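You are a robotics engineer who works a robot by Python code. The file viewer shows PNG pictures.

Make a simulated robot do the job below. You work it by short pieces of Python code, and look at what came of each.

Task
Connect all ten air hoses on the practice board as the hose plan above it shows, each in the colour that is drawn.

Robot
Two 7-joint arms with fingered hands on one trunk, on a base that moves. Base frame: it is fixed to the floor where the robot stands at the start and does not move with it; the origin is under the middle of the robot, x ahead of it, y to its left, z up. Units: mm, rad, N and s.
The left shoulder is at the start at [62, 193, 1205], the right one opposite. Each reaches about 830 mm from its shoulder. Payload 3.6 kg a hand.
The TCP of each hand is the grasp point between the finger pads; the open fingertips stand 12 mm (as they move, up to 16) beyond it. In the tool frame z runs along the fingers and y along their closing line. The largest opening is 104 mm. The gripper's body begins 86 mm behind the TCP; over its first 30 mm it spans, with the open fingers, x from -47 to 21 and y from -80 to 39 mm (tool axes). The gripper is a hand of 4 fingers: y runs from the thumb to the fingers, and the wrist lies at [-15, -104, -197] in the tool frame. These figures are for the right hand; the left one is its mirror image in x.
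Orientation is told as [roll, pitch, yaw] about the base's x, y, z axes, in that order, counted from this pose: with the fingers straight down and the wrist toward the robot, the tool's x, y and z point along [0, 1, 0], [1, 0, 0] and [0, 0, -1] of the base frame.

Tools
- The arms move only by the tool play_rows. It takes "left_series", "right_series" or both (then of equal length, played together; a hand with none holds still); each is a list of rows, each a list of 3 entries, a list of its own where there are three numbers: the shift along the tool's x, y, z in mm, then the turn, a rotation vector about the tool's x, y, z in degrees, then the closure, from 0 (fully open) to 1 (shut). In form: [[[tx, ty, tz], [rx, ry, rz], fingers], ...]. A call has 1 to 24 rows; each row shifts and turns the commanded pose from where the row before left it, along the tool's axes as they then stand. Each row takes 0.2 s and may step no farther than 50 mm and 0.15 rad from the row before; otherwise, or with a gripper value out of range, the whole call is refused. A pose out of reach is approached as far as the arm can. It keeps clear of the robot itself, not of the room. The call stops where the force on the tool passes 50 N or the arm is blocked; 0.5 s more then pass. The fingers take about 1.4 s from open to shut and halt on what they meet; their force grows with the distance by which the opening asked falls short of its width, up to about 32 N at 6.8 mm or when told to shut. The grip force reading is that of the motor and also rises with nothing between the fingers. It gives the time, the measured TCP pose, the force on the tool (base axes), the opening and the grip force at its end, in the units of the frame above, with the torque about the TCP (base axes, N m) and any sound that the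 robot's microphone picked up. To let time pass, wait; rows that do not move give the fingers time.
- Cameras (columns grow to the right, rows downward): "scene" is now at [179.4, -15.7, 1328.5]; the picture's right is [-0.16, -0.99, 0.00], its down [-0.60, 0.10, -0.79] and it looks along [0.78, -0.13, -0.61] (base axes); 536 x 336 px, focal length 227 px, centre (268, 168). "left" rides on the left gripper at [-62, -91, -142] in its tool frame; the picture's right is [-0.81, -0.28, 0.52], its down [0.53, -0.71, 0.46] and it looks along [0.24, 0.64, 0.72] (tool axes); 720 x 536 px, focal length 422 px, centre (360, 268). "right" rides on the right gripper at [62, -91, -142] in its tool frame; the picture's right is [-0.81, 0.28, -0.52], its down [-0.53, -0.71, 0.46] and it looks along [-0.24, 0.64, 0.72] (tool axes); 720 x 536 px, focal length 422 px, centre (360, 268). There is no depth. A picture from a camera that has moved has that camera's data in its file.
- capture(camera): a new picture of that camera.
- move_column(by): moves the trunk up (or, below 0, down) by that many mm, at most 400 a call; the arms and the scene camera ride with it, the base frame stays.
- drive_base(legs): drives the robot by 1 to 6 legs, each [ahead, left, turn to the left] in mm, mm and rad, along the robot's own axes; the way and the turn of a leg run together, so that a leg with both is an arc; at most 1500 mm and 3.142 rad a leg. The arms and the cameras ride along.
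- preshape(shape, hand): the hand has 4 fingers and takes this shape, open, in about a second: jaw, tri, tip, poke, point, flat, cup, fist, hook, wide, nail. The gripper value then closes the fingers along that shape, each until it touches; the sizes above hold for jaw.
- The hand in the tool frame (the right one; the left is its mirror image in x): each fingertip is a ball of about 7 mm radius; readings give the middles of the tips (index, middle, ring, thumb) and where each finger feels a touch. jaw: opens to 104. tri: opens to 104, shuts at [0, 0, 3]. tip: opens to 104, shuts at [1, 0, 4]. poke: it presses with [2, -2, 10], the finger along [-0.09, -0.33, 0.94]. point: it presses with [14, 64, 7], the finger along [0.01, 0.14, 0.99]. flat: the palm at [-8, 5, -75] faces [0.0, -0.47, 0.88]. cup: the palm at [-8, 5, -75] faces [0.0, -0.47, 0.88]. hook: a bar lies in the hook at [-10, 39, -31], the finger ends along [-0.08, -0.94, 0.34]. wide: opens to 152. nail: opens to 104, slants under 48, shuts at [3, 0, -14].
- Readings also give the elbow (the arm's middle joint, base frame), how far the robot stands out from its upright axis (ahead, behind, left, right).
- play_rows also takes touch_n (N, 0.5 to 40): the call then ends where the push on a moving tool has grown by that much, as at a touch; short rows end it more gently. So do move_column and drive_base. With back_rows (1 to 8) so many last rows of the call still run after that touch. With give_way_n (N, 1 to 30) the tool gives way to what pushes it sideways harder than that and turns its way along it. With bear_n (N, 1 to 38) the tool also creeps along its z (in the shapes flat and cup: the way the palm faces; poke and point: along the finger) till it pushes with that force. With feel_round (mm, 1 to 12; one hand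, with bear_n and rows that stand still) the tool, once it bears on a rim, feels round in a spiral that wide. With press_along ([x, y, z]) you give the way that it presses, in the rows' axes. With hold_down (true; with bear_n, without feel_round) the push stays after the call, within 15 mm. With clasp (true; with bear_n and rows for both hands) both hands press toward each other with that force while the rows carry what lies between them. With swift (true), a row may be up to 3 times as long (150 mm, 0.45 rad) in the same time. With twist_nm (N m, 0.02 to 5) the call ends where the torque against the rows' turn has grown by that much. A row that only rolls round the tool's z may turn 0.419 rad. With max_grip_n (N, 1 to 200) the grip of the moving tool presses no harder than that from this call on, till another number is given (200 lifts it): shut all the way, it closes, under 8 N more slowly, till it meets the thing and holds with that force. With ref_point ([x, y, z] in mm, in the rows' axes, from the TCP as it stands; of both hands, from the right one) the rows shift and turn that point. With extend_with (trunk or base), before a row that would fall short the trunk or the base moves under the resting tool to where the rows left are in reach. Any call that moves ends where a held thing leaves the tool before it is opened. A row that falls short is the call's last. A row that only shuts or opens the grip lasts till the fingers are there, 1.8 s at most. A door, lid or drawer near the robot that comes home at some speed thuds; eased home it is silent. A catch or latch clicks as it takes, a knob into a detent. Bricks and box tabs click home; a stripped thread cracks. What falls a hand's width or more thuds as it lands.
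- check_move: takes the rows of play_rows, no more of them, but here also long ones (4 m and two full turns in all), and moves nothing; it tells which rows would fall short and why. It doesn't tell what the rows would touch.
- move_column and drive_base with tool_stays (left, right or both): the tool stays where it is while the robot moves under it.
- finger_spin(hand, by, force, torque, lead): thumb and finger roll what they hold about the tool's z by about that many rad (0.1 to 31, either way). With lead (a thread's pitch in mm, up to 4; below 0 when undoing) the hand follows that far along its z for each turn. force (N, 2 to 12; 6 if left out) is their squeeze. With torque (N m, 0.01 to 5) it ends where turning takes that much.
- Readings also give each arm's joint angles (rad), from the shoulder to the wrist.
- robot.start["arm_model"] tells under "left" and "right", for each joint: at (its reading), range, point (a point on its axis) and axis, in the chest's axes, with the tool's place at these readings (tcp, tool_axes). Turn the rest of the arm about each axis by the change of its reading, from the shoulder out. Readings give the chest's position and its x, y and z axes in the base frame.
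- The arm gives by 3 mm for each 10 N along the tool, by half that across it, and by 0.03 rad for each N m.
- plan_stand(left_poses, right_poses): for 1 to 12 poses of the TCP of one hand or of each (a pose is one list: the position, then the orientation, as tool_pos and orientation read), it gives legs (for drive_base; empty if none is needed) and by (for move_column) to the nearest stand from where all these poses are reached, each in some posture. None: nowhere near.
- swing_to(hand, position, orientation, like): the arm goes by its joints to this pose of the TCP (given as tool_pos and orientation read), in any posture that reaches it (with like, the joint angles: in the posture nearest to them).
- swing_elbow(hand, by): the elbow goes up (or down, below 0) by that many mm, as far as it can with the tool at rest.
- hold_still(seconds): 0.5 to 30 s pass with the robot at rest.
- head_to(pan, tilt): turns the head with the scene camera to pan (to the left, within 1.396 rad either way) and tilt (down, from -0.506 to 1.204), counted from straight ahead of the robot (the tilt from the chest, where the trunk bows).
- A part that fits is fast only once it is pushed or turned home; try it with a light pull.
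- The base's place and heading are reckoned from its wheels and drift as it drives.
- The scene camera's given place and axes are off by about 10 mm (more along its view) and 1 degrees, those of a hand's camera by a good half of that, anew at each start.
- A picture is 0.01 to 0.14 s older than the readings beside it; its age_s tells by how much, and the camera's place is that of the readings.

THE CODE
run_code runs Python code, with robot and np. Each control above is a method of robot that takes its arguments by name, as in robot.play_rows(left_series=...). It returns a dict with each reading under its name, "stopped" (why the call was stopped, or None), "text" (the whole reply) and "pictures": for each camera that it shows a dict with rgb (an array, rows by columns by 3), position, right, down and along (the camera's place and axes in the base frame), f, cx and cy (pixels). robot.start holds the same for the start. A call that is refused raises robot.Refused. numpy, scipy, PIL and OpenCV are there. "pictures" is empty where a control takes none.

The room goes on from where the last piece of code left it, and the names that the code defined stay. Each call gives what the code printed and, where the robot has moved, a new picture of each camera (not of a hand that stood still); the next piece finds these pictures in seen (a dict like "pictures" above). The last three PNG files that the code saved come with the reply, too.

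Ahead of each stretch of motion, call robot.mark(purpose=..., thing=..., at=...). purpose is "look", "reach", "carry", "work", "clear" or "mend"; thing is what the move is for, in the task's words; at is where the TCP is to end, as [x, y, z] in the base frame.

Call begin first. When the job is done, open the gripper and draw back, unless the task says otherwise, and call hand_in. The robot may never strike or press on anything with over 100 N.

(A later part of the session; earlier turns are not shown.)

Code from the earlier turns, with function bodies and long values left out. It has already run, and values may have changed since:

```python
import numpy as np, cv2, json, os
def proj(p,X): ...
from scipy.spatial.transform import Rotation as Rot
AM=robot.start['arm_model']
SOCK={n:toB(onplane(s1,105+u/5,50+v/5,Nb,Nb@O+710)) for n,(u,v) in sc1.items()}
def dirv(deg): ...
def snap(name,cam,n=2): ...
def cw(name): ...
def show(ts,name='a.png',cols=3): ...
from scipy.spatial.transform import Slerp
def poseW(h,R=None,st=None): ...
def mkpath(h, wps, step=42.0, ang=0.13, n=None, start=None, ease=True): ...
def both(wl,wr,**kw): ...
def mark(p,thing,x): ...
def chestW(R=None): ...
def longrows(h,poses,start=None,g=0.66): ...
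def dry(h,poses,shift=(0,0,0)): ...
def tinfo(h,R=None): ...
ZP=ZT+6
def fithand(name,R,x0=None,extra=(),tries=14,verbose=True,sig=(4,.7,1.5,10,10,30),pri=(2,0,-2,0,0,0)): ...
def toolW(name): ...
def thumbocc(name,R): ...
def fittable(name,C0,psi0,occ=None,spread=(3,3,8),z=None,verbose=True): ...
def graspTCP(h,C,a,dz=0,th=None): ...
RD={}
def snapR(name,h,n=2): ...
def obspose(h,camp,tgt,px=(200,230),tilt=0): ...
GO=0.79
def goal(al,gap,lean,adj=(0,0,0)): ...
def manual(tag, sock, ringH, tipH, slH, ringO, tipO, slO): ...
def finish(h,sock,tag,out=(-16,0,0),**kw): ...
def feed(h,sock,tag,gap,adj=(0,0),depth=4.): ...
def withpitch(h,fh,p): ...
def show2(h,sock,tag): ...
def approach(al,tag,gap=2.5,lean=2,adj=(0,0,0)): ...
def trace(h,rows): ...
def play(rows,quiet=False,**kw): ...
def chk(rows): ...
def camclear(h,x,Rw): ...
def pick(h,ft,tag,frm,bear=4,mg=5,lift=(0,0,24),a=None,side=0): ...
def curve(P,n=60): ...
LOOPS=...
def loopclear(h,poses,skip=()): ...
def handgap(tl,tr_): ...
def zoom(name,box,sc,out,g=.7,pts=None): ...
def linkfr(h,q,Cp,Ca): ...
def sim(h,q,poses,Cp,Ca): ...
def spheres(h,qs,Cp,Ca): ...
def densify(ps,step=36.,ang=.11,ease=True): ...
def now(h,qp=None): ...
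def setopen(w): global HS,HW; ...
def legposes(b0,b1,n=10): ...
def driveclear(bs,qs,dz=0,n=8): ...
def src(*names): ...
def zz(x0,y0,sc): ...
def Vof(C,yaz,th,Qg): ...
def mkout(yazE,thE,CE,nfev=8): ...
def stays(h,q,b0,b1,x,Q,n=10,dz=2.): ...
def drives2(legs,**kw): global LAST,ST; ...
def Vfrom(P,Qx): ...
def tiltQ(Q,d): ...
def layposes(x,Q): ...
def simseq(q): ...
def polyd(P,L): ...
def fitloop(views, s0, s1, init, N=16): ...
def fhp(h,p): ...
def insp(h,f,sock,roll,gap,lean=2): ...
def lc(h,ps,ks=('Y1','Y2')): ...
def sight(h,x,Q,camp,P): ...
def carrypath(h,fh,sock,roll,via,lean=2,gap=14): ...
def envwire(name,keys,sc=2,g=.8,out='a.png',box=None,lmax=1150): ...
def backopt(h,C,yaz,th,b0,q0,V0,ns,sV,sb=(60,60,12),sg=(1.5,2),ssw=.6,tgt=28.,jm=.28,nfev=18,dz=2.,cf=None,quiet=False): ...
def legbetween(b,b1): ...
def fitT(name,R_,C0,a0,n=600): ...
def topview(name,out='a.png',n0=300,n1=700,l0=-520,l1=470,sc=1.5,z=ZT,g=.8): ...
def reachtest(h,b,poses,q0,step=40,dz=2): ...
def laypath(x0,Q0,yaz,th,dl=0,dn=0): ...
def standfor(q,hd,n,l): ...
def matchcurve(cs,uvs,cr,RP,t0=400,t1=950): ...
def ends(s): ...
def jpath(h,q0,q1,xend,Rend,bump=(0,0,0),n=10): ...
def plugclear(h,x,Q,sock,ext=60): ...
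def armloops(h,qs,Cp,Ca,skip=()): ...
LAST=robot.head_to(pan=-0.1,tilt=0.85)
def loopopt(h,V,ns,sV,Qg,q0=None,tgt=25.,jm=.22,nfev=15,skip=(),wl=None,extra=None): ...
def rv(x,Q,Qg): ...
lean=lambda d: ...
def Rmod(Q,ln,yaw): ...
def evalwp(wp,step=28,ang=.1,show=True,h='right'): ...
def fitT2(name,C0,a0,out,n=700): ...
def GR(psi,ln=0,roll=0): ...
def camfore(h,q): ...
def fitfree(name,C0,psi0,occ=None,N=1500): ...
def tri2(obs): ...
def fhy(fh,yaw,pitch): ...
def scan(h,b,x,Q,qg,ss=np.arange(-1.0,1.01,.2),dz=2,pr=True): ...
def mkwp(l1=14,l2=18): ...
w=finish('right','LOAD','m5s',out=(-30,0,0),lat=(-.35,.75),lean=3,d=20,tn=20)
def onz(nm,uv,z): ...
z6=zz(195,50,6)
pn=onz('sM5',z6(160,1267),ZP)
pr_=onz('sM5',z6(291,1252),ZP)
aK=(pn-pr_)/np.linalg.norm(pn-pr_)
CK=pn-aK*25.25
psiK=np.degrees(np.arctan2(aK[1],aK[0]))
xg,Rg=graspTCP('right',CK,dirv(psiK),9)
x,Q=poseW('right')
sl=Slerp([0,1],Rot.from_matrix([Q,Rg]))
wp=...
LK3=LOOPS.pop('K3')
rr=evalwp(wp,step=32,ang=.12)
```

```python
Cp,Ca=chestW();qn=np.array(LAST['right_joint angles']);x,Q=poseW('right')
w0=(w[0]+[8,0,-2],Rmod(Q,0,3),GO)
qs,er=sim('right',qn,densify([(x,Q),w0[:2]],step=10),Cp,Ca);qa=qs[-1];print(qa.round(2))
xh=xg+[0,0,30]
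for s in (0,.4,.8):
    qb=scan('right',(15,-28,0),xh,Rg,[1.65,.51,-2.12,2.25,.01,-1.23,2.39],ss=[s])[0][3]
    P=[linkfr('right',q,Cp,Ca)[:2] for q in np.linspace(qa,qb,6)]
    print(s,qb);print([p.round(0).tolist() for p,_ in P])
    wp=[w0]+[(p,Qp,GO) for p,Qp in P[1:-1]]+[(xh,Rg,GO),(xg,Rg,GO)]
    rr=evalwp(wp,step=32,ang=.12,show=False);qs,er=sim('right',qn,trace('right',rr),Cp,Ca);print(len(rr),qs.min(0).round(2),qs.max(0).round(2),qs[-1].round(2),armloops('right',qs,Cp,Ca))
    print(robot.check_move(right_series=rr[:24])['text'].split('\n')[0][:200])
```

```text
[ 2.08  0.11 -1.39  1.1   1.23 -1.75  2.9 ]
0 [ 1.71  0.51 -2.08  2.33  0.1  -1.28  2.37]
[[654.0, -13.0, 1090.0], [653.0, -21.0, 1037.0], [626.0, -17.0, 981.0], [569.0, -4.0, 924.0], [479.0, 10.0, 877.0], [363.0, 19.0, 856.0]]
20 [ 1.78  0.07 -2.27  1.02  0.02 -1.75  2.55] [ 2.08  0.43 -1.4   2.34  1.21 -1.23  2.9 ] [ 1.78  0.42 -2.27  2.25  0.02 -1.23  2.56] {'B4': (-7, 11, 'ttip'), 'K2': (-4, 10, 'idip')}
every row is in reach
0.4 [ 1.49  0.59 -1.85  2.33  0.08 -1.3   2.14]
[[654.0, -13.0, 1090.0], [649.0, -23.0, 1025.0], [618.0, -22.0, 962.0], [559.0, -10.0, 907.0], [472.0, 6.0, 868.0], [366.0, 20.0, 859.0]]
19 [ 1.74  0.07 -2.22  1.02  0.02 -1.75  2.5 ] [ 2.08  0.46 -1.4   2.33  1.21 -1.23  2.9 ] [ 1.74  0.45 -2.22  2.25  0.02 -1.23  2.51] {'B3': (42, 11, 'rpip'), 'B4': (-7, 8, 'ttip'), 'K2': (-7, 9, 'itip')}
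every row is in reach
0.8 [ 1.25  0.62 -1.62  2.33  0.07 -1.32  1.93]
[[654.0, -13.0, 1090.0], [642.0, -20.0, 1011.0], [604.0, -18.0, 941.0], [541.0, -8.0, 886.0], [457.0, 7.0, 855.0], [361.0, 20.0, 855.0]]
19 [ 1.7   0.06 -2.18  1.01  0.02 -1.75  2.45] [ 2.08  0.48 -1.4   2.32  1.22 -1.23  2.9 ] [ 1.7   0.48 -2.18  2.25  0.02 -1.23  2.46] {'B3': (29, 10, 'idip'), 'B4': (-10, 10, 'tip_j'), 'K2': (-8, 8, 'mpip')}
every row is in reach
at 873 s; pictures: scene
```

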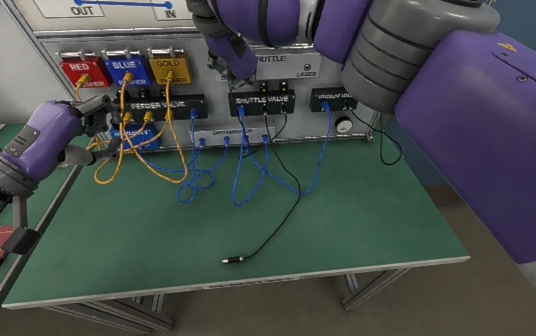

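```python
import time
def optpath(h,wp0,free,skip=(),iters=40,pop=40,mgoal=.16,cgoal=25,sp=(25,.15),wl=1.,extra=None,skip0=0,seed=0):
    Cp,Ca=chestW();q0=np.array(LAST[h+'_joint angles']);st=poseW(h);rg=np.array(AM[h]['range']);LP=np.vstack([curve(C,70) for k,C in LOOPS.items() if k not in skip]);rs=np.random.default_rng(seed)
    from scipy.spatial import cKDTree;T=cKDTree(LP)
    def build(y):
        wp=list(wp0)
        for j,i in enumerate(free): d=y[6*j:6*j+6];wp[i]=(wp0[i][0]+d[:3]*sp[0],Rot.from_rotvec(d[3:]*sp[1]).as_matrix()@wp0[i][1],wp0[i][2])
        return wp
    def cost(y,pr=False):
        wp=build(y);P=[st]+[v[:2] for v in wp];L=sum(np.hypot(np.linalg.norm(b[0]-a[0])/32,Rot.from_matrix(a[1].T@b[1]).magnitude()/.12) for a,b in zip(P,P[1:]))
        ps=densify(P,step=30);qs,er=sim(h,q0,ps,Cp,Ca);m=np.minimum(qs-rg[:,0],rg[:,1]-qs).min(1);X,r=spheres(h,qs,Cp,Ca);d=(T.query(X.reshape(-1,3))[0].reshape(X.shape[:2])-r-2).min(1)[skip0:]
        c=wl*L+400*(np.maximum(0,mgoal-m)**2).sum()*3+(np.maximum(0,cgoal-d)**2).sum()*.02+np.abs(np.diff(qs,axis=0)).sum()*.5+(extra(ps,qs,X,r) if extra else 0)
        if pr: print('len',round(L,1),'margin',m.min().round(2),'loops',d.min().round(),'cost',round(c,1))
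        return c
    n=6*len(free);mu=np.zeros(n);sg=np.ones(n);best=(cost(mu,True),mu);t0=time.time()
    for it in range(iters):
        Y=mu+rs.normal(size=(pop,n))*sg;c=np.array([cost(y) for y in Y]);i=c.argsort()[:pop//4];sg=.75*sg+.25*np.sqrt(((Y[i]-mu)**2).mean(0));mu=Y[i].mean(0)
        if c.min()<best[0]:best=(c.min(),Y[c.argmin()])
        if time.time()-t0>80:break
    y=mu if cost(mu)<best[0]+.3 else best[1];cost(y,True);return build(y)
sl=Slerp([0,1],Rot.from_matrix([Q,Rg]))
wp0=[(w[0]+[6,0,0],Rmod(Q,0,4),GO),(np.array([585,-35,1075.]),sl(.25).as_matrix(),GO),(np.array([500,-25,1000.]),sl(.6).as_matrix(),GO),(np.array([405,0,915.]),sl(.93).as_matrix(),GO),(xg+[0,0,22],Rg,GO),(xg,Rg,GO)]
wp=optpath('right',wp0,[1,2,3],skip0=2,mgoal=.13,iters=30)
rr=evalwp(wp,step=32,ang=.12);print(robot.check_move(right_series=rr[:24])['text'].split('\n')[0][:200])
```

```text
len 21.7 margin 0.11 loops 29.0 cost 25.3
len 21.3 margin 0.12 loops 26.0 cost 24.2
0 [ 664.   -6. 1082.] [ 2.07  0.06 -1.4   1.01  1.21 -1.73  2.88] low 252 {'K2': (15, 0, 'ttip')}
1 [ 645.  -13. 1092.] [ 2.08  0.14 -1.39  1.17  1.23 -1.76  2.87] low 262 {'K2': (25, 0, 'ttip')}
2 [ 626.  -14. 1087.] [ 2.07  0.2  -1.4   1.3   1.23 -1.77  2.84] low 259 {'K2': (26, 0, 'ttip')}
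3 [ 607.  -15. 1078.] [ 2.06  0.25 -1.42  1.43  1.23 -1.76  2.79] low 252 {'K2': (30, 0, 'ttip')}
4 [ 587.  -15. 1067.] [ 2.05  0.29 -1.43  1.54  1.22 -1.75  2.74] low 242 {'K2': (34, 0, 'itip')}
5 [ 568.  -15. 1055.] [ 2.03  0.33 -1.45  1.66  1.2  -1.74  2.71] low 232 {'K2': (39, 0, 'itip')}
6 [ 550.  -14. 1040.] [ 2.01  0.37 -1.49  1.79  1.14 -1.7   2.7 ] low 217 {}
7 [ 531.  -10. 1022.] [ 1.99  0.41 -1.53  1.91  1.06 -1.66  2.68] low 200 {}
8 [ 513.   -7. 1002.] [ 1.96  0.43 -1.58  2.01  0.97 -1.62  2.67] low 181 {}
9 [494.  -4. 983.] [ 1.93  0.45 -1.64  2.09  0.87 -1.58  2.65] low 162 {}
10 [477.  -0. 962.] [ 1.91  0.47 -1.7   2.16  0.77 -1.54  2.62] low 143 {}
11 [459.   3. 941.] [ 1.88  0.48 -1.77  2.21  0.66 -1.5   2.59] low 123 {}
12 [442.   6. 920.] [ 1.85  0.48 -1.85  2.25  0.53 -1.46  2.56] low 103 {'B4': (41, 0, 'idip')}
13 [422.  10. 900.] [ 1.82  0.48 -1.92  2.28  0.41 -1.41  2.52] low 84 {'B4': (35, 0, 'idip')}
14 [395.  13. 882.] [ 1.78  0.49 -2.    2.32  0.29 -1.38  2.49] low 66 {'B4': (38, 0, 'idip')}
15 [371.  16. 864.] [ 1.75  0.49 -2.08  2.34  0.16 -1.34  2.46] low 49 {}
16 [362.  17. 840.] [ 1.72  0.49 -2.14  2.3   0.06 -1.25  2.43] low 25 {}
17 [362.  17. 824.] [ 1.69  0.49 -2.16  2.25  0.01 -1.23  2.44] low 9 {}
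every row is in reach
at 873 s; pictures: scene
```

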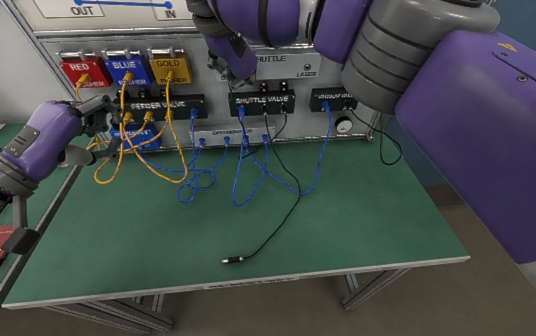

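```python
print(min(handgap([poseW('left')]*len(rr),trace('right',rr))))
if 'every row' in chk({'right':rr}):
    mark('reach','plug of the black hose for LASER',xg-[0,0,8])
    R=play({'right':rr});tinfo('right');print(R['right_joint angles']);snapR('m6A','right')
    ft=fittable('m6A',CK,psiK,thumbocc('m6A',R),spread=(3.5,3.5,5));ff=fitfree('m6A',ft['C'],ft['psi'],thumbocc('m6A',R),N=600);show([ft['img'],ff[0]['img']])
```

```text
137
check: every row is in reach
right fingertips at the last pose, as now bent (base frame): [[656.0, 100.0, 837.0], [624.0, 85.0, 869.0], [613.0, 71.0, 867.0], [624.0, 117.0, 837.0]]
  right ends at [362.  17. 824.] max n tcp 664 cam 680 min z 824
right t 877.4 tcp [361.   20.9 824.9] yaw/pitch [90.1  0.1] F [ 0.4 -0.6  0.3] w 23.3 gf 0.0 stop None
    right joints allow a turn about the tool's z of: [1.571, -1.222]
    stops so far: 1, the hardest at 57 N
  tips W [379.8  16.7 839.1] [341.4  15.9 838.6] tool [2.9, 18.8, -14.6] [2.0, -19.6, -14.4] M [0.01 0.01 0.  ]
[1.648, 0.496, -2.121, 2.251, 0.017, -1.239, 2.4]
m6A plug [359.8  15.5 826.8] psi 91.6 spin -1 score [-761, -759, -671, -666, -666]
-770 [359.6  15.4 827.2] psi 91.4 spin -1 pitch -1.3
-763 [359.7  15.9 826.9] psi 91.7 spin -1 pitch -0.1
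-759 [359.6  16.  826.9] psi 92.0 spin -1 pitch 0.2
-747 [358.8  15.5 828. ] psi 88.9 spin -4 pitch -4.7
-746 [358.8  15.4 828. ] psi 88.8 spin -4 pitch -4.9
-743 [358.9  15.5 827.9] psi 89.1 spin -4 pitch -4.2
at 877 s; pictures: scene, right, a.png
```

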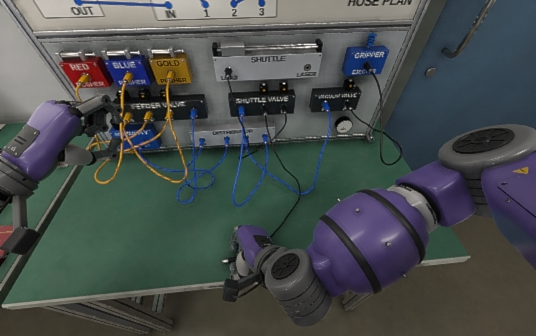

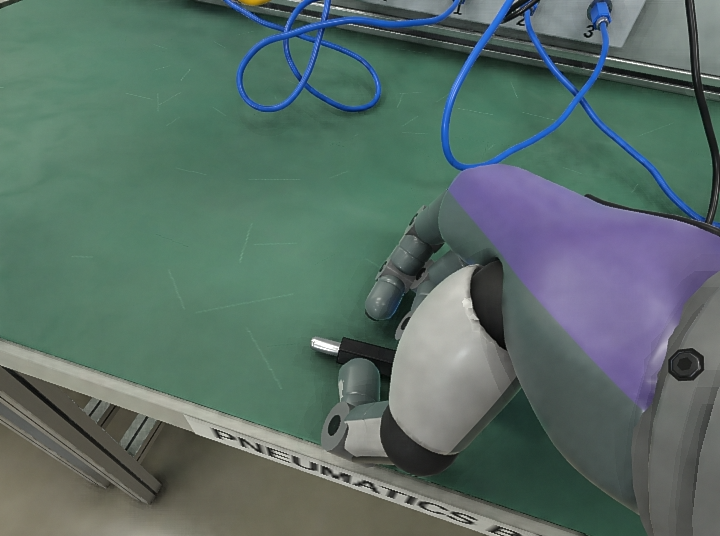

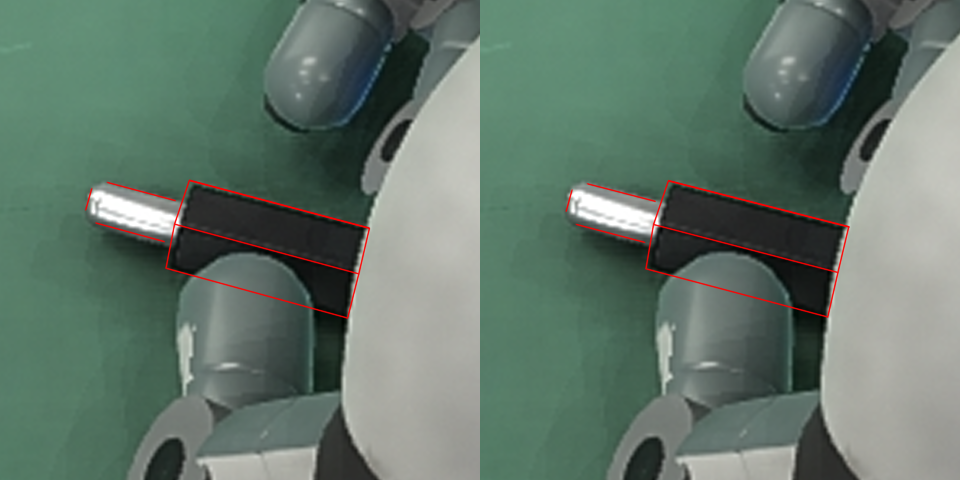

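```python
fh=pick('right',ft,'m6','m6A',bear=4.5,mg=5,lift=(4,-4,24),a=dirv(91))
```

```text
right t 879.8 tcp [362.6  14.1 814.3] yaw/pitch [91.   0.2] F [ 1.3 -0.7  5.6] w 8.7 gf 4.8 stop None
    right_touch: [[0.1, 9.1, -9.1], -, -, [0.4, -12.5, -8.7]]
    right joints allow a turn about the tool's z of: [1.571, -1.222]
    stops so far: 1, the hardest at 57 N
  tips W [372.3  10.8 827.8] [348.5   9.6 829. ] tool [3.3, 9.7, -13.6] [3.2, -14.1, -15.0] M [-0.06  0.01 -0.02]
right t 880.9 tcp [365.6  10.1 836.7] yaw/pitch [91.   0.1] F [0.5 0.4 0.2] w 6.9 gf 2.9 stop None
    right_touch: [[1.4, 4.1, -10.1], -, -, [1.4, -7.1, -11.8]]
    right joints allow a turn about the tool's z of: [1.571, -5.934]
    stops so far: 1, the hardest at 57 N
  tips W [375.3   6.8 850.2] [351.6   5.6 851.5] tool [3.3, 9.7, -13.6] [3.2, -14.1, -15.0] M [ 0.01 -0.02 -0.01]
along,left,up,yaw,pitch,spin [ 4.4  0.6 -1.6  0.6 -2.5 -3. ]
along,left,up,yaw,pitch,spin [ 4.9  0.2 -2.5  4.   0.6 -2.9]
at 881 s; pictures: scene, right, a.png
```

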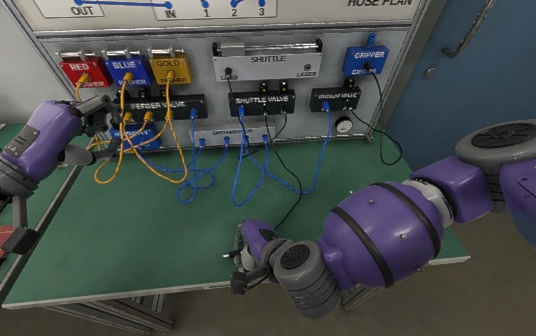

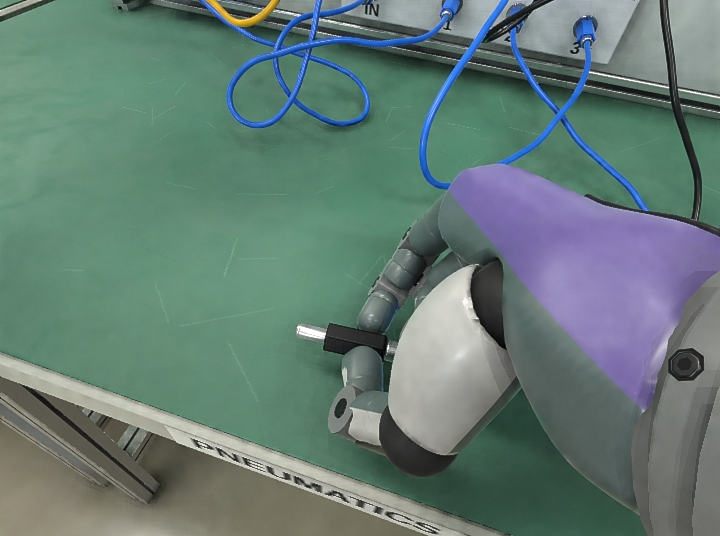

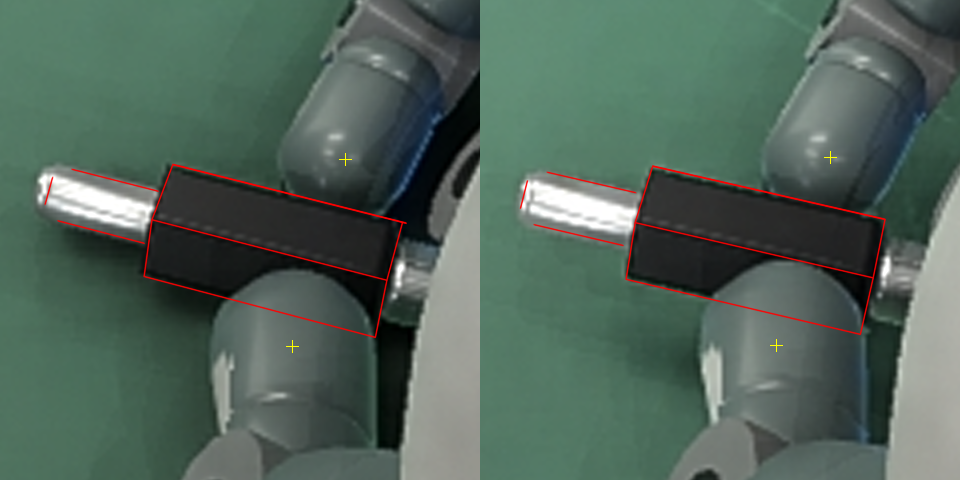

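```python
f_=withpitch('right',fh,6);x1,R1=insp('right',f_,'LASER',33,15,2);x,Q=poseW('right');sl=Slerp([0,1],Rot.from_matrix([Q,R1]))
LOOPS['K3']=curve(LK3[:32]);print(LOOPS['K3'][-1],x1)
wp0=[(np.array([395,-25,905.]),sl(.12).as_matrix(),1.),(np.array([470,-100,1000.]),sl(.5).as_matrix(),1.),(np.array([560,-165,1055.]),sl(.88).as_matrix(),1.),(x1+[-25,0,-1],R1,1.),(x1,R1,1.)]
wp=optpath('right',wp0,[0,1,2],mgoal=.14,cgoal=45,iters=25)
rr=evalwp(wp,step=30,ang=.11);print(len(rr),robot.check_move(right_series=rr[:24])['text'].split('\n')[0][:200])
print(min(handgap([poseW('left')]*len(rr),trace('right',rr))),camclear('right',x1+[28,0,0],R1))
```

```text
[ 498.63 -140.67  877.61] [ 643.69 -176.32 1068.81]
len 19.9 margin 0.06 loops 42.0 cost 51.4
len 20.2 margin 0.16 loops 43.0 cost 22.3
0 [366.  10. 846.] [ 1.69  0.54 -2.07  2.31  0.11 -1.25  2.38] low 31 {'B4': (44, 0, 'ipip')}
1 [371.   8. 866.] [ 1.72  0.53 -2.    2.34  0.26 -1.33  2.41] low 49 {}
2 [378.   4. 884.] [ 1.76  0.53 -1.93  2.36  0.41 -1.38  2.44] low 66 {}
3 [388.  -2. 902.] [ 1.8   0.54 -1.86  2.35  0.56 -1.42  2.47] low 83 {}
4 [399.  -8. 919.] [ 1.84  0.54 -1.79  2.33  0.71 -1.46  2.49] low 99 {}
5 [414. -17. 936.] [ 1.86  0.55 -1.74  2.32  0.79 -1.5   2.54] low 116 {}
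6 [436. -30. 953.] [ 1.9   0.58 -1.69  2.27  0.88 -1.52  2.55] low 132 {}
7 [460. -46. 968.] [ 1.93  0.61 -1.65  2.22  0.96 -1.54  2.56] low 147 {}
8 [484. -63. 983.] [ 1.95  0.63 -1.61  2.15  1.03 -1.56  2.56] low 161 {}
9 [505. -80. 995.] [ 1.97  0.65 -1.58  2.08  1.08 -1.57  2.57] low 173 {}
10 [ 525. -103. 1005.] [ 1.99  0.68 -1.56  2.02  1.13 -1.58  2.57] low 183 {}
11 [ 545. -125. 1015.] [ 2.    0.71 -1.54  1.94  1.17 -1.59  2.57] low 192 {}
12 [ 563. -144. 1025.] [ 2.01  0.72 -1.52  1.86  1.21 -1.61  2.58] low 201 {}
13 [ 579. -156. 1037.] [ 2.02  0.72 -1.49  1.79  1.24 -1.62  2.61] low 212 {}
14 [ 592. -167. 1052.] [ 2.04  0.72 -1.47  1.74  1.27 -1.63  2.66] low 225 {}
15 [ 606. -175. 1064.] [ 2.05  0.71 -1.45  1.67  1.29 -1.64  2.71] low 235 {}
16 [ 628. -176. 1068.] [ 2.05  0.66 -1.44  1.56  1.29 -1.63  2.71] low 238 {}
17 [ 644. -176. 1069.] [ 2.05  0.63 -1.44  1.48  1.29 -1.61  2.67] low 239 {}
18 every row is in reach
174 30.2
at 881 s; pictures: scene
```

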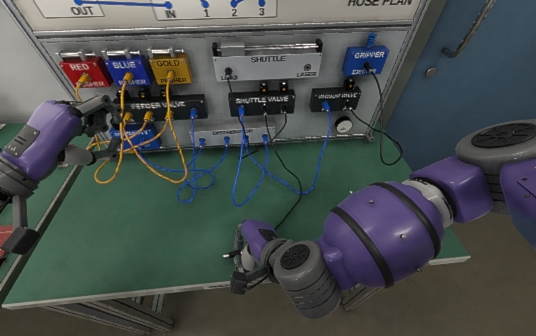

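```python
if 'every row' in chk({'right':rr}):
    mark('carry','plug of the black hose to LASER',x1+[28,0,0])
    R=play({'right':rr},max_grip_n=6);tinfo('right');print(R['right_joint angles']);show2('right','LASER','m6p')
    snapR('m6po2','left',10);c=cw('m6po2');u,v=proj(c,SOCK['LASER']-[20,0,0]);zoom('m6po2',(int(u)-45,int(v)-30,int(u)+45,int(v)+30),12,'a.png',g=.8)
    o=fithand('m6ph',RD['m6ph'],pri=(5,0,-2,2,5,0),sig=(4,.7,1.5,8,10,30),tries=8);x,Q=toolW('m6ph');print('tip',(x+Q@o['tip']-SOCK['LASER']).round(1),'axis',(Q@o['a']).round(3))
```

```text
check: every row is in reach
right fingertips at the last pose, as now bent (base frame): [[767.0, -215.0, 1075.0], [743.0, -205.0, 1110.0], [728.0, -194.0, 1112.0], [778.0, -199.0, 1090.0]]
  right ends at [ 644. -176. 1069.] max n tcp 644 cam 660 min z 846
right t 885.1 tcp [ 643.3 -176.8 1070.5] yaw/pitch [ 0.7 -4.4] F [ 0.6 -0.1  0. ] w 5.6 gf 3.0 stop None
    right_touch: [[2.1, 4.5, -9.2], -, -, [4.3, -8.9, -9.5]]
    right joints allow a turn about the tool's z of: [0.698, -6.283]
    stops so far: 1, the hardest at 57 N
  tips W [ 642.  -191.8 1076.5] [ 641.3 -173.8 1091. ] tool [4.4, 9.3, -12.5] [4.0, -13.6, -15.2] M [ 0.01 -0.01 -0.02]
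[2.047, 0.628, -1.435, 1.482, 1.285, -1.62, 2.665]
   m6ph -920.5 along,left,up,yaw,pitch,spin [ 4.4  0.4 -2.8 -1.3 12.4 -2.4]
   m6ph -897.6 along,left,up,yaw,pitch,spin [ 4.4  0.7 -2.1 -0.  13.9 -2.7]
   m6ph -876.0 along,left,up,yaw,pitch,spin [ 4.2  1.2 -1.5 -0.5 13.2 -2.6]
tip [-15.   -3.7   2. ] axis [ 0.99 -0.13  0.1 ]
at 885 s; pictures: scene, right, c.png, a.png
```

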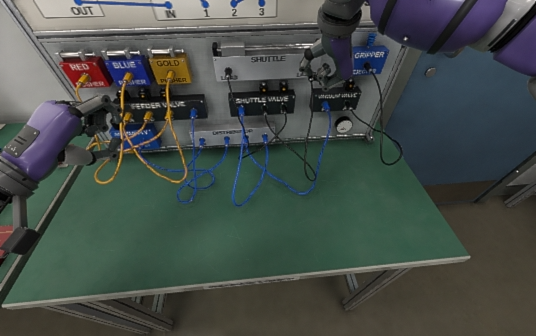

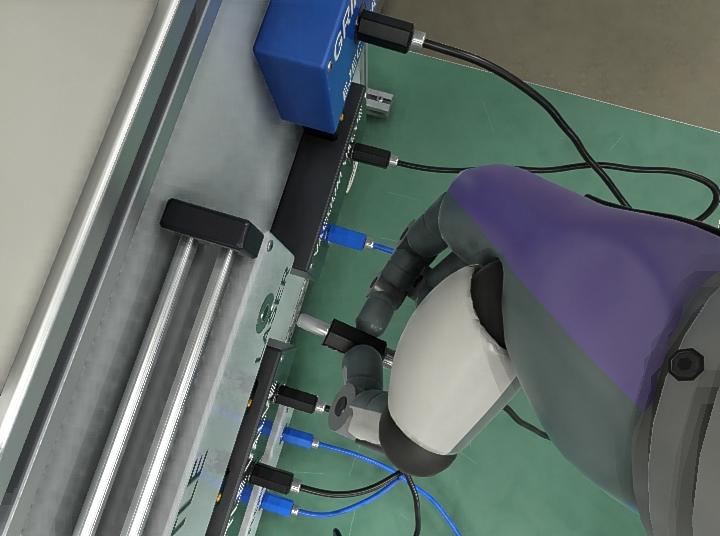

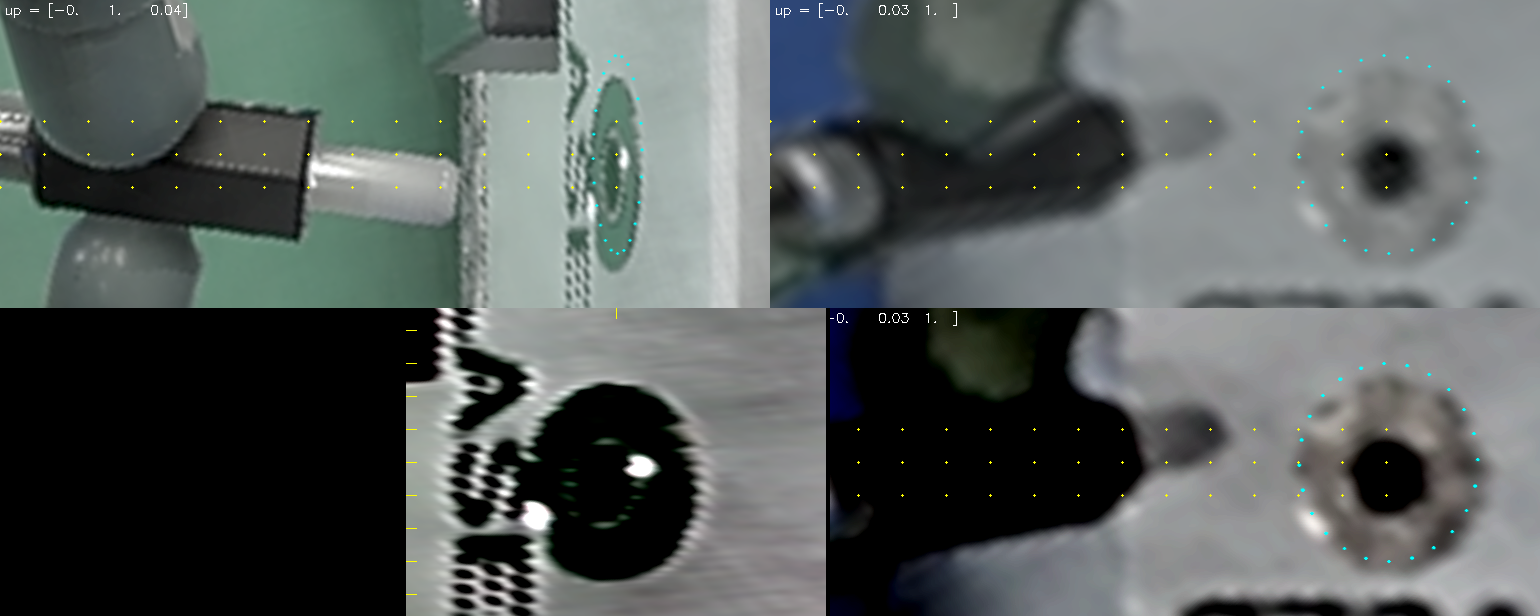

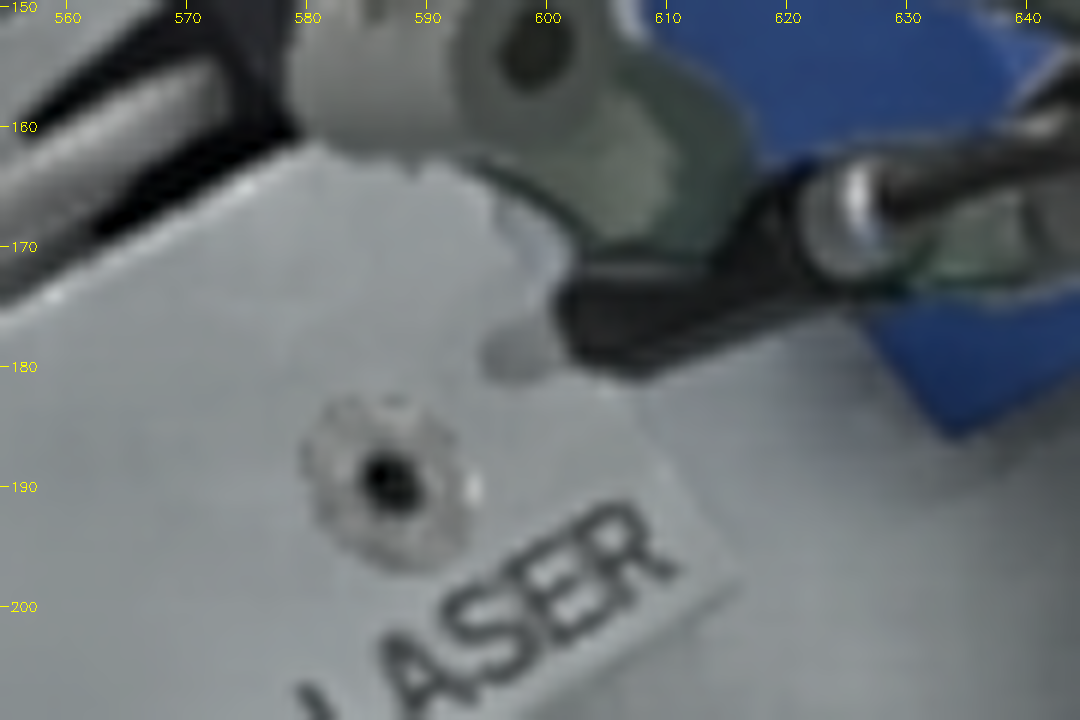

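```python
al=manual('m6p','LASER',(616,173.5),(459,193),-7.2,(1388,168),(1195,129),8.0)
xA,RA=goal(al,3.2,2);print(camclear('right',xA+[16,0,0],RA),camclear('right',xA+[16,0,0],Rmod(RA,3,0)))
approach(al,'m6q',gap=3.2,lean=2)
```

```text
tip-S [-14.3  -1.9   3.6] gap by observer 17.5 yaw,pitch [-7.6  8.2] in hand yaw,pitch [-0.  14.8]
10.3 19.9
cam front at home (np.float64(707.9), array([-181., 1268.]))
check: every row is in reach
right fingertips at the last pose, as now bent (base frame): [[777.0, -222.0, 1076.0], [753.0, -219.0, 1114.0], [737.0, -209.0, 1118.0], [785.0, -207.0, 1089.0]]
  right ends at [ 652. -178. 1070.] max n tcp 652 cam 692 min z 1070
right t 886.5 tcp [ 652.6 -177.6 1070.3] yaw/pitch [  6.8 -10.7] F [-0.2  0.3 -0.6] w 5.7 gf 3.1 stop None
    right_touch: [[1.2, 4.2, -8.6], -, -, [4.4, -8.2, -10.0]]
    right joints allow a turn about the tool's z of: [0.873, -1.92]
    stops so far: 1, the hardest at 57 N
[2.082, 0.56, -1.452, 1.288, 1.381, -1.646, 2.435]
at 886 s; pictures: scene, right, c.png
```

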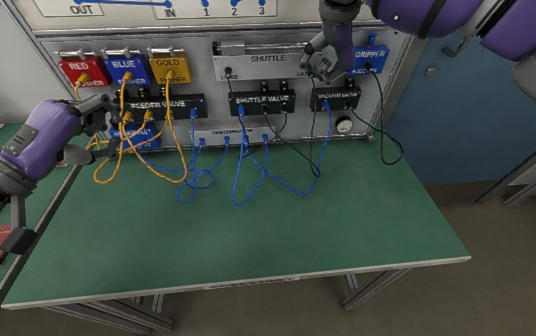

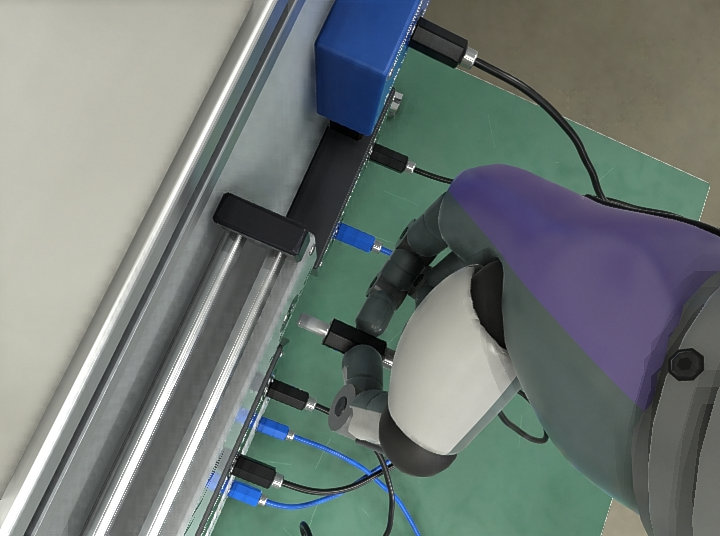

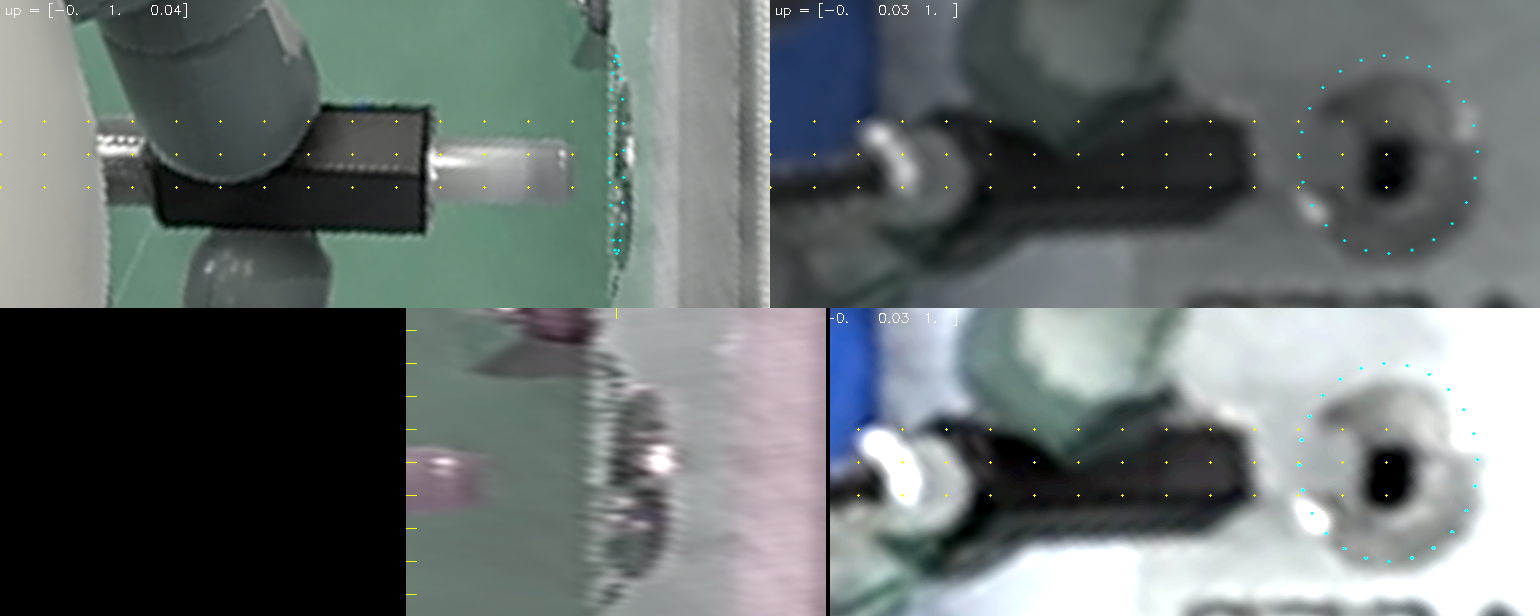

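```python
ims=feed('right','LASER','m6r',4.5,(-.15,-.1),depth=4.5)
```

```text
right t 888.1 tcp [ 660.8 -178.9 1069.4] yaw/pitch [  6.8 -10.7] F [-1.6  0.2 -1.1] w 5.8 gf 2.4 stop None
    right_touch: [[2.4, 4.1, -8.8], -, -, [4.3, -8.3, -10.0]]
    right joints allow a turn about the tool's z of: [0.698, -1.745]
    stops so far: 1, the hardest at 57 N
  tips W [ 661.7 -193.9 1075.5] [ 660.6 -176.  1090. ] tool [4.4, 9.3, -12.5] [4.0, -13.6, -15.2] M [-0.02  0.03  0.  ]
at 888 s; pictures: scene, right, a.png
```

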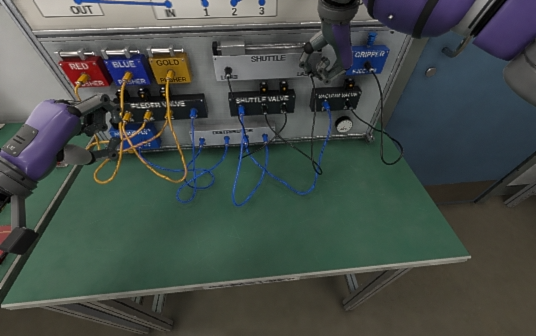

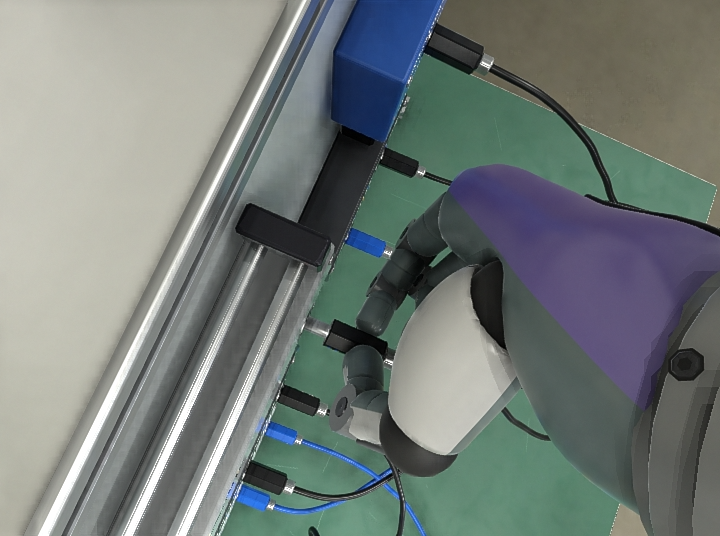

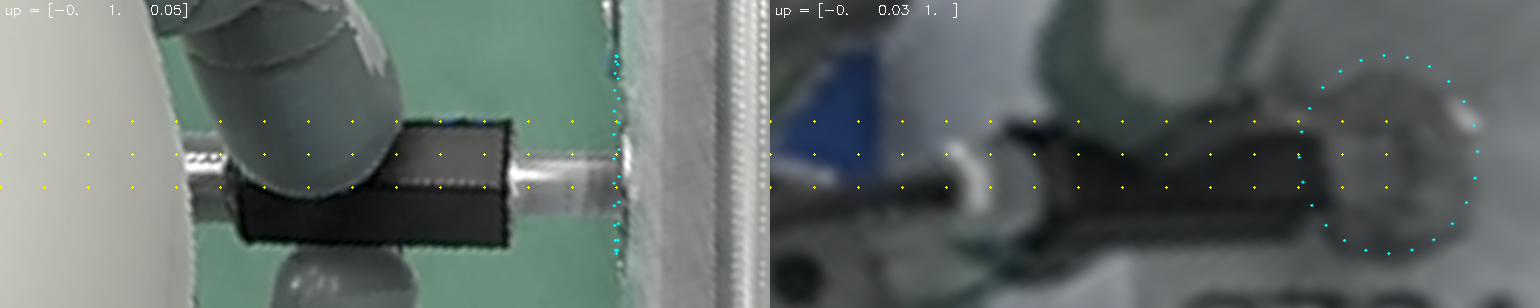

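```python
w=finish('right','LASER','m6s',out=(-30,0,0),lat=(0.1,1.5),lean=4,d=20,tn=20);print(w and w[0])
```

```text
right t 891.8 tcp [ 675.3 -178.7 1070. ] yaw/pitch [ 4.7 -7.8] F [-19.5  -2.1  -1.1] w 3.6 gf 26.1 stop None
    right_touch: [[4.4, 4.7, -8.0], -, -, [0.9, -6.1, -10.4]]
    right joints allow a turn about the tool's z of: [0.698, -1.92]
    heard: snap
    stops so far: 1, the hardest at 57 N
  tips W [ 675.3 -193.7 1076.1] [ 669.9 -177.4 1087.3] tool [4.4, 9.3, -12.5] [-0.6, -10.4, -14.8] M [ 0.06 -0.07 -0.1 ]
right t 893.1 tcp [ 672.5 -177.7 1069.1] yaw/pitch [ 4.9 -7.7] F [ 8.6  0.4 -3. ] w 3.1 gf 26.3 stop None
    right_touch: [[5.7, 5.5, -8.0], -, -, [2.6, -7.3, -9.4]]
    right joints allow a turn about the tool's z of: [0.873, -1.92]
    stops so far: 1, the hardest at 57 N
  hand moved [-2.7  1.  -0.9]
[ 649.24 -193.79 1093.96]
at 894 s; pictures: scene, right, a.png
```

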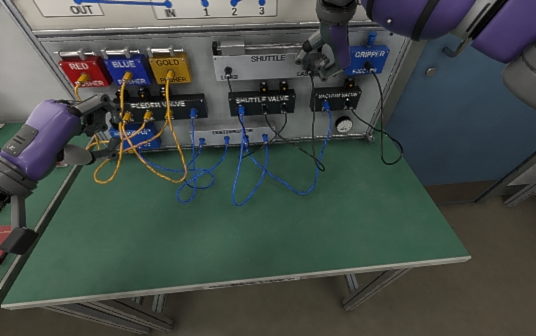

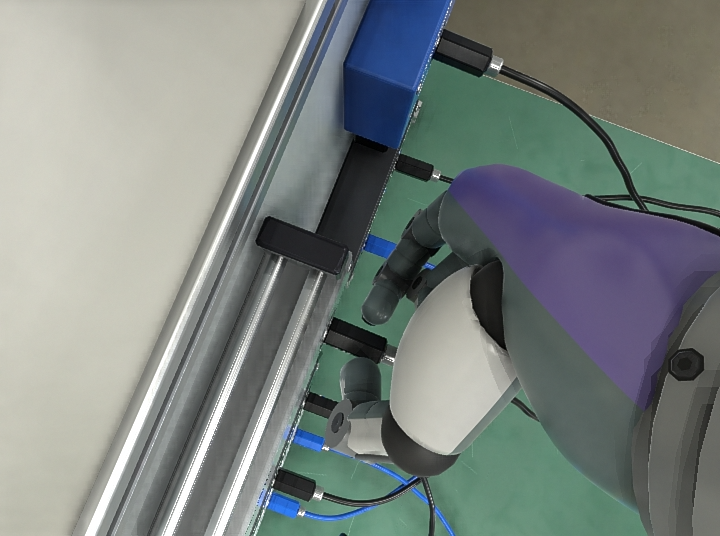

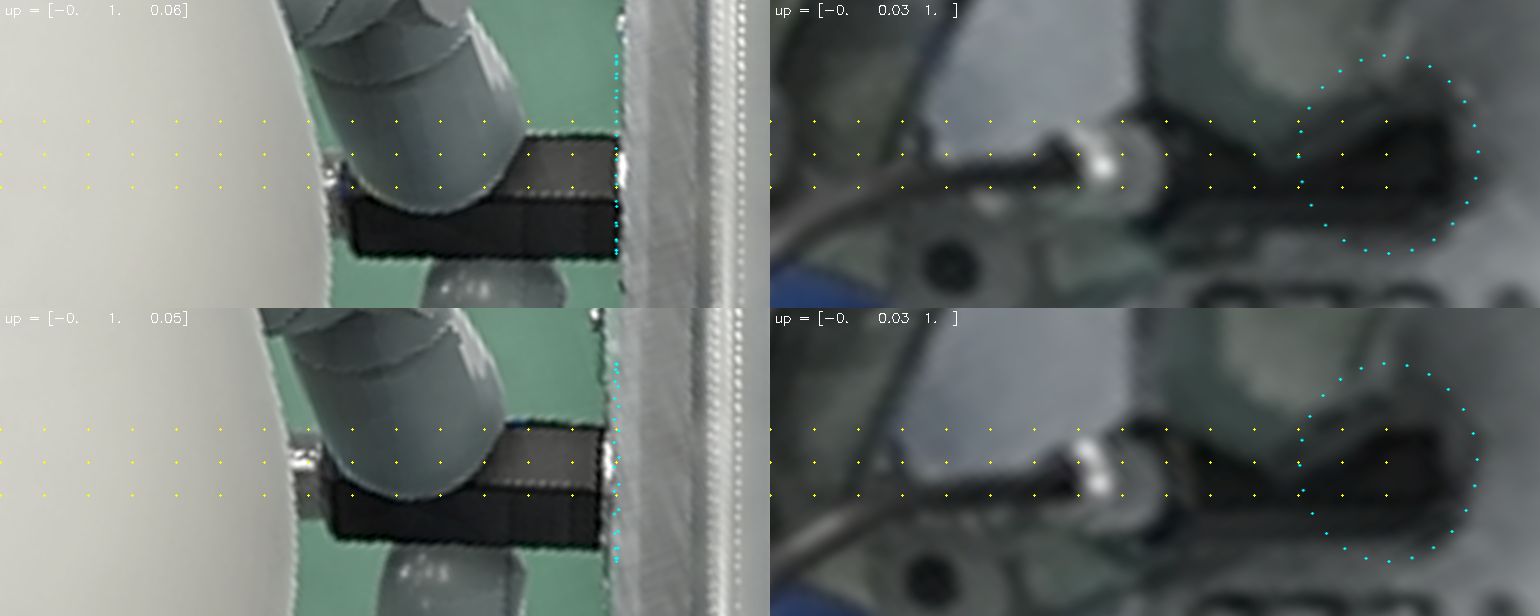

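```python
LOOPS['K3']=curve([[686,-81,980],[640,-85,976],[600,-120,945],[580,-170,895],[585,-185,930],[600,-183,1010],[620,-181,1062],[650,-181,1080],[686,-181,1080]])
x,Q=poseW('right');Cp,Ca=chestW()
for cam,tg in (((300,-380,1210),(686,-200,1000)),((280,-420,1180),(686,-220,1000)),((320,-400,1230),(686,-200,1000))):
    xe,Re=obspose('right',np.array(cam,float),tg);sl=Slerp([0,1],Rot.from_matrix([Q,Re]))
    wpR=[w,(np.array([585,-225,1120.]),sl(.15).as_matrix(),.75),(xe,Re,0.)]
    rr=mkpath('right',wpR,step=32,ang=.12);qs,er=sim('right',np.array(LAST['right_joint angles']),trace('right',rr),Cp,Ca)
    print(cam,xe.round(0),len(rr),qs.min(0).round(2),qs.max(0).round(2),armloops('right',qs[2:],Cp,Ca),linkfr('right',qs[-1],Cp,Ca)[2][3].round(0))
for cam,tg in (((250,300,1130),(686,130,1000)),((270,340,1150),(686,150,1000)),((260,380,1150),(686,170,1000))):
    xe,Re=obspose('left',np.array(cam,float),tg);rl=mkpath('left',[(xe,Re,0.)],step=25,ang=.08);qs,er=sim('left',np.array(LAST['left_joint angles']),trace('left',rl),Cp,Ca)
    print(cam,xe.round(0),len(rl),qs.min(0).round(2),qs.max(0).round(2),armloops('left',qs,Cp,Ca),loopclear('left',[(xe,Re)]),linkfr('left',qs[-1],Cp,Ca)[2][3].round(0))
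print(AM['left']['range'])
```

```text
(300, -380, 1210) [ 462. -392. 1134.] 21 [ 2.09  0.57 -1.5   1.29  1.04 -1.69 -0.06] [ 2.19  1.88 -1.42  2.35  1.66 -0.59  2.46] {} [  11. -524. 1201.]
(280, -420, 1180) [ 448. -426. 1116.] 21 [ 2.01  0.57 -1.6   1.29  0.96 -1.69 -0.52] [ 2.17  1.98 -1.42  2.4   2.02 -0.43  2.46] {} [ -21. -515. 1195.]
(320, -400, 1230) [ 480. -403. 1148.] 21 [ 2.09  0.57 -1.48  1.29  1.12 -1.68 -0.23] [ 2.19  1.78 -1.42  2.25  1.82 -0.72  2.46] {} [  39. -528. 1203.]
(250, 300, 1130) [ 422.  318. 1082.] 8 [ 1.54  1.56 -1.58  2.26 -1.35 -0.41  2.49] [ 1.6   2.08 -1.45  2.42 -0.99 -0.16  2.66] {} {'Y1': (206, 0), 'B2': (286, 0), 'B1': (298, 0), 'B3': (448, 0), 'Y2': (138, 0), 'K1': (619, 0), 'B4': (356, 0), 'Y3': (235, 0), 'K2': (359, 0), 'K3': (456, 0)} [ -36.  454. 1267.]
(270, 340, 1150) [ 441.  349. 1095.] 9 [ 1.25  1.55 -1.58  2.24 -2.06 -0.4   2.69] [ 1.68  2.08 -1.17  2.29 -1.36 -0.08  3.67] {} {'Y1': (194, 0), 'B2': (308, 0), 'B1': (302, 0), 'B3': (470, 0), 'Y2': (154, 0), 'K1': (650, 0), 'B4': (384, 0), 'Y3': (241, 0), 'K2': (377, 0), 'K3': (477, 0)} [ -11.  453. 1305.]
(260, 380, 1150) [ 431.  384. 1096.] 10 [ 1.15  1.55 -1.58  2.12 -2.31 -0.4   2.72] [ 1.62  2.13 -1.16  2.26 -1.4  -0.22  3.92] {} {'Y1': (211, 0), 'B2': (338, 0), 'B1': (321, 0), 'B3': (501, 0), 'Y2': (179, 0), 'K1': (685, 0), 'B4': (416, 0), 'Y3': (263, 0), 'K2': (412, 0), 'K3': (512, 0)} [ -10.  446. 1323.]
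[[-1.15192, 2.96706], [-0.40143, 2.56563], [-2.56563, 2.56563], [0.03491, 2.51327], [-2.86234, 2.86234], [-2.00713, 2.00713], [-3.00197, 3.00197]]
at 894 s; pictures: none, as the robot has not moved
```

```python
xe,Re=obspose('right',np.array((300,-380,1210),float),(686,-200,1000));sl=Slerp([0,1],Rot.from_matrix([Q,Re]))
wpR=[w,(np.array([590,-225,1115.]),sl(.14).as_matrix(),.74),(np.array([450,-390,1140.]),sl(.55).as_matrix(),0.)]
xl,Rl=obspose('left',np.array((250,290,1130),float),(686,100,1000));wpL=[(xl,Rl,0.)]
rows=both(wpL,wpR,step=32,ang=.12)
for h in rows:
    qs,er=sim(h,np.array(LAST[h+'_joint angles']),trace(h,rows[h]),Cp,Ca);print(h,len(qs),qs.min(0).round(2),qs.max(0).round(2),armloops(h,qs[2:],Cp,Ca),[round(r[2],2) for r in rows[h]])
if 'every row' in chk(rows):
    mark('clear','hoses on the practice board',wpR[-1][0])
    R=play(rows,max_grip_n=200);print(R['right_grip_width'],R['left_grip_width'])
```

```text
left 13 [ 1.53  1.54 -1.59  2.25 -1.36 -0.41  2.46] [ 1.6   2.06 -1.43  2.44 -0.97 -0.16  2.67] {} [0.76, 0.69, 0.63, 0.56, 0.49, 0.43, 0.36, 0.3, 0.23, 0.16, 0.1, 0.03, 0.0]
right 13 [ 2.09  0.57 -1.43  1.29  1.18 -1.68  1.3 ] [ 2.21  1.74 -1.4   2.3   1.35 -1.22  2.46] {} [0.79, 0.78, 0.77, 0.75, 0.69, 0.6, 0.51, 0.41, 0.32, 0.23, 0.14, 0.05, 0.0]
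check: every row is in reach
left fingertips at the last pose, as now bent (base frame): [[846.0, 312.0, 1104.0], [830.0, 348.0, 1115.0], [838.0, 364.0, 1120.0], [829.0, 335.0, 1081.0]]
right fingertips at the last pose, as now bent (base frame): [[504.0, -297.0, 1154.0], [469.0, -287.0, 1186.0], [452.0, -293.0, 1186.0], [488.0, -265.0, 1150.0]]
  left ends at [ 423.  301. 1082.] max n tcp 507 cam 328 min z 1070
  right ends at [ 450. -390. 1140.] max n tcp 662 cam 689 min z 1082
left t 897.2 tcp [ 423.4  299.8 1081.4] yaw/pitch [-88.6 -22.2] F [ 0.4  1.1 -0.3] w 103.9 gf 0.0 stop None
    left joints allow a turn about the tool's z of: [0.0, -0.175]
    right joints allow a turn about the tool's z of: [1.92, -3.84]
    stops so far: 1, the hardest at 57 N
right t 897.2 tcp [ 450.3 -390.5 1138.5] yaw/pitch [56.7 -4.7] F [-0.1  1.3  0.8] w 96.9 gf 0.1 stop None
    left joints allow a turn about the tool's z of: [0.0, -0.175]
    right joints allow a turn about the tool's z of: [1.92, -3.84]
    stops so far: 1, the hardest at 57 N
96.9 103.9
at 897 s; pictures: scene, right, left
```

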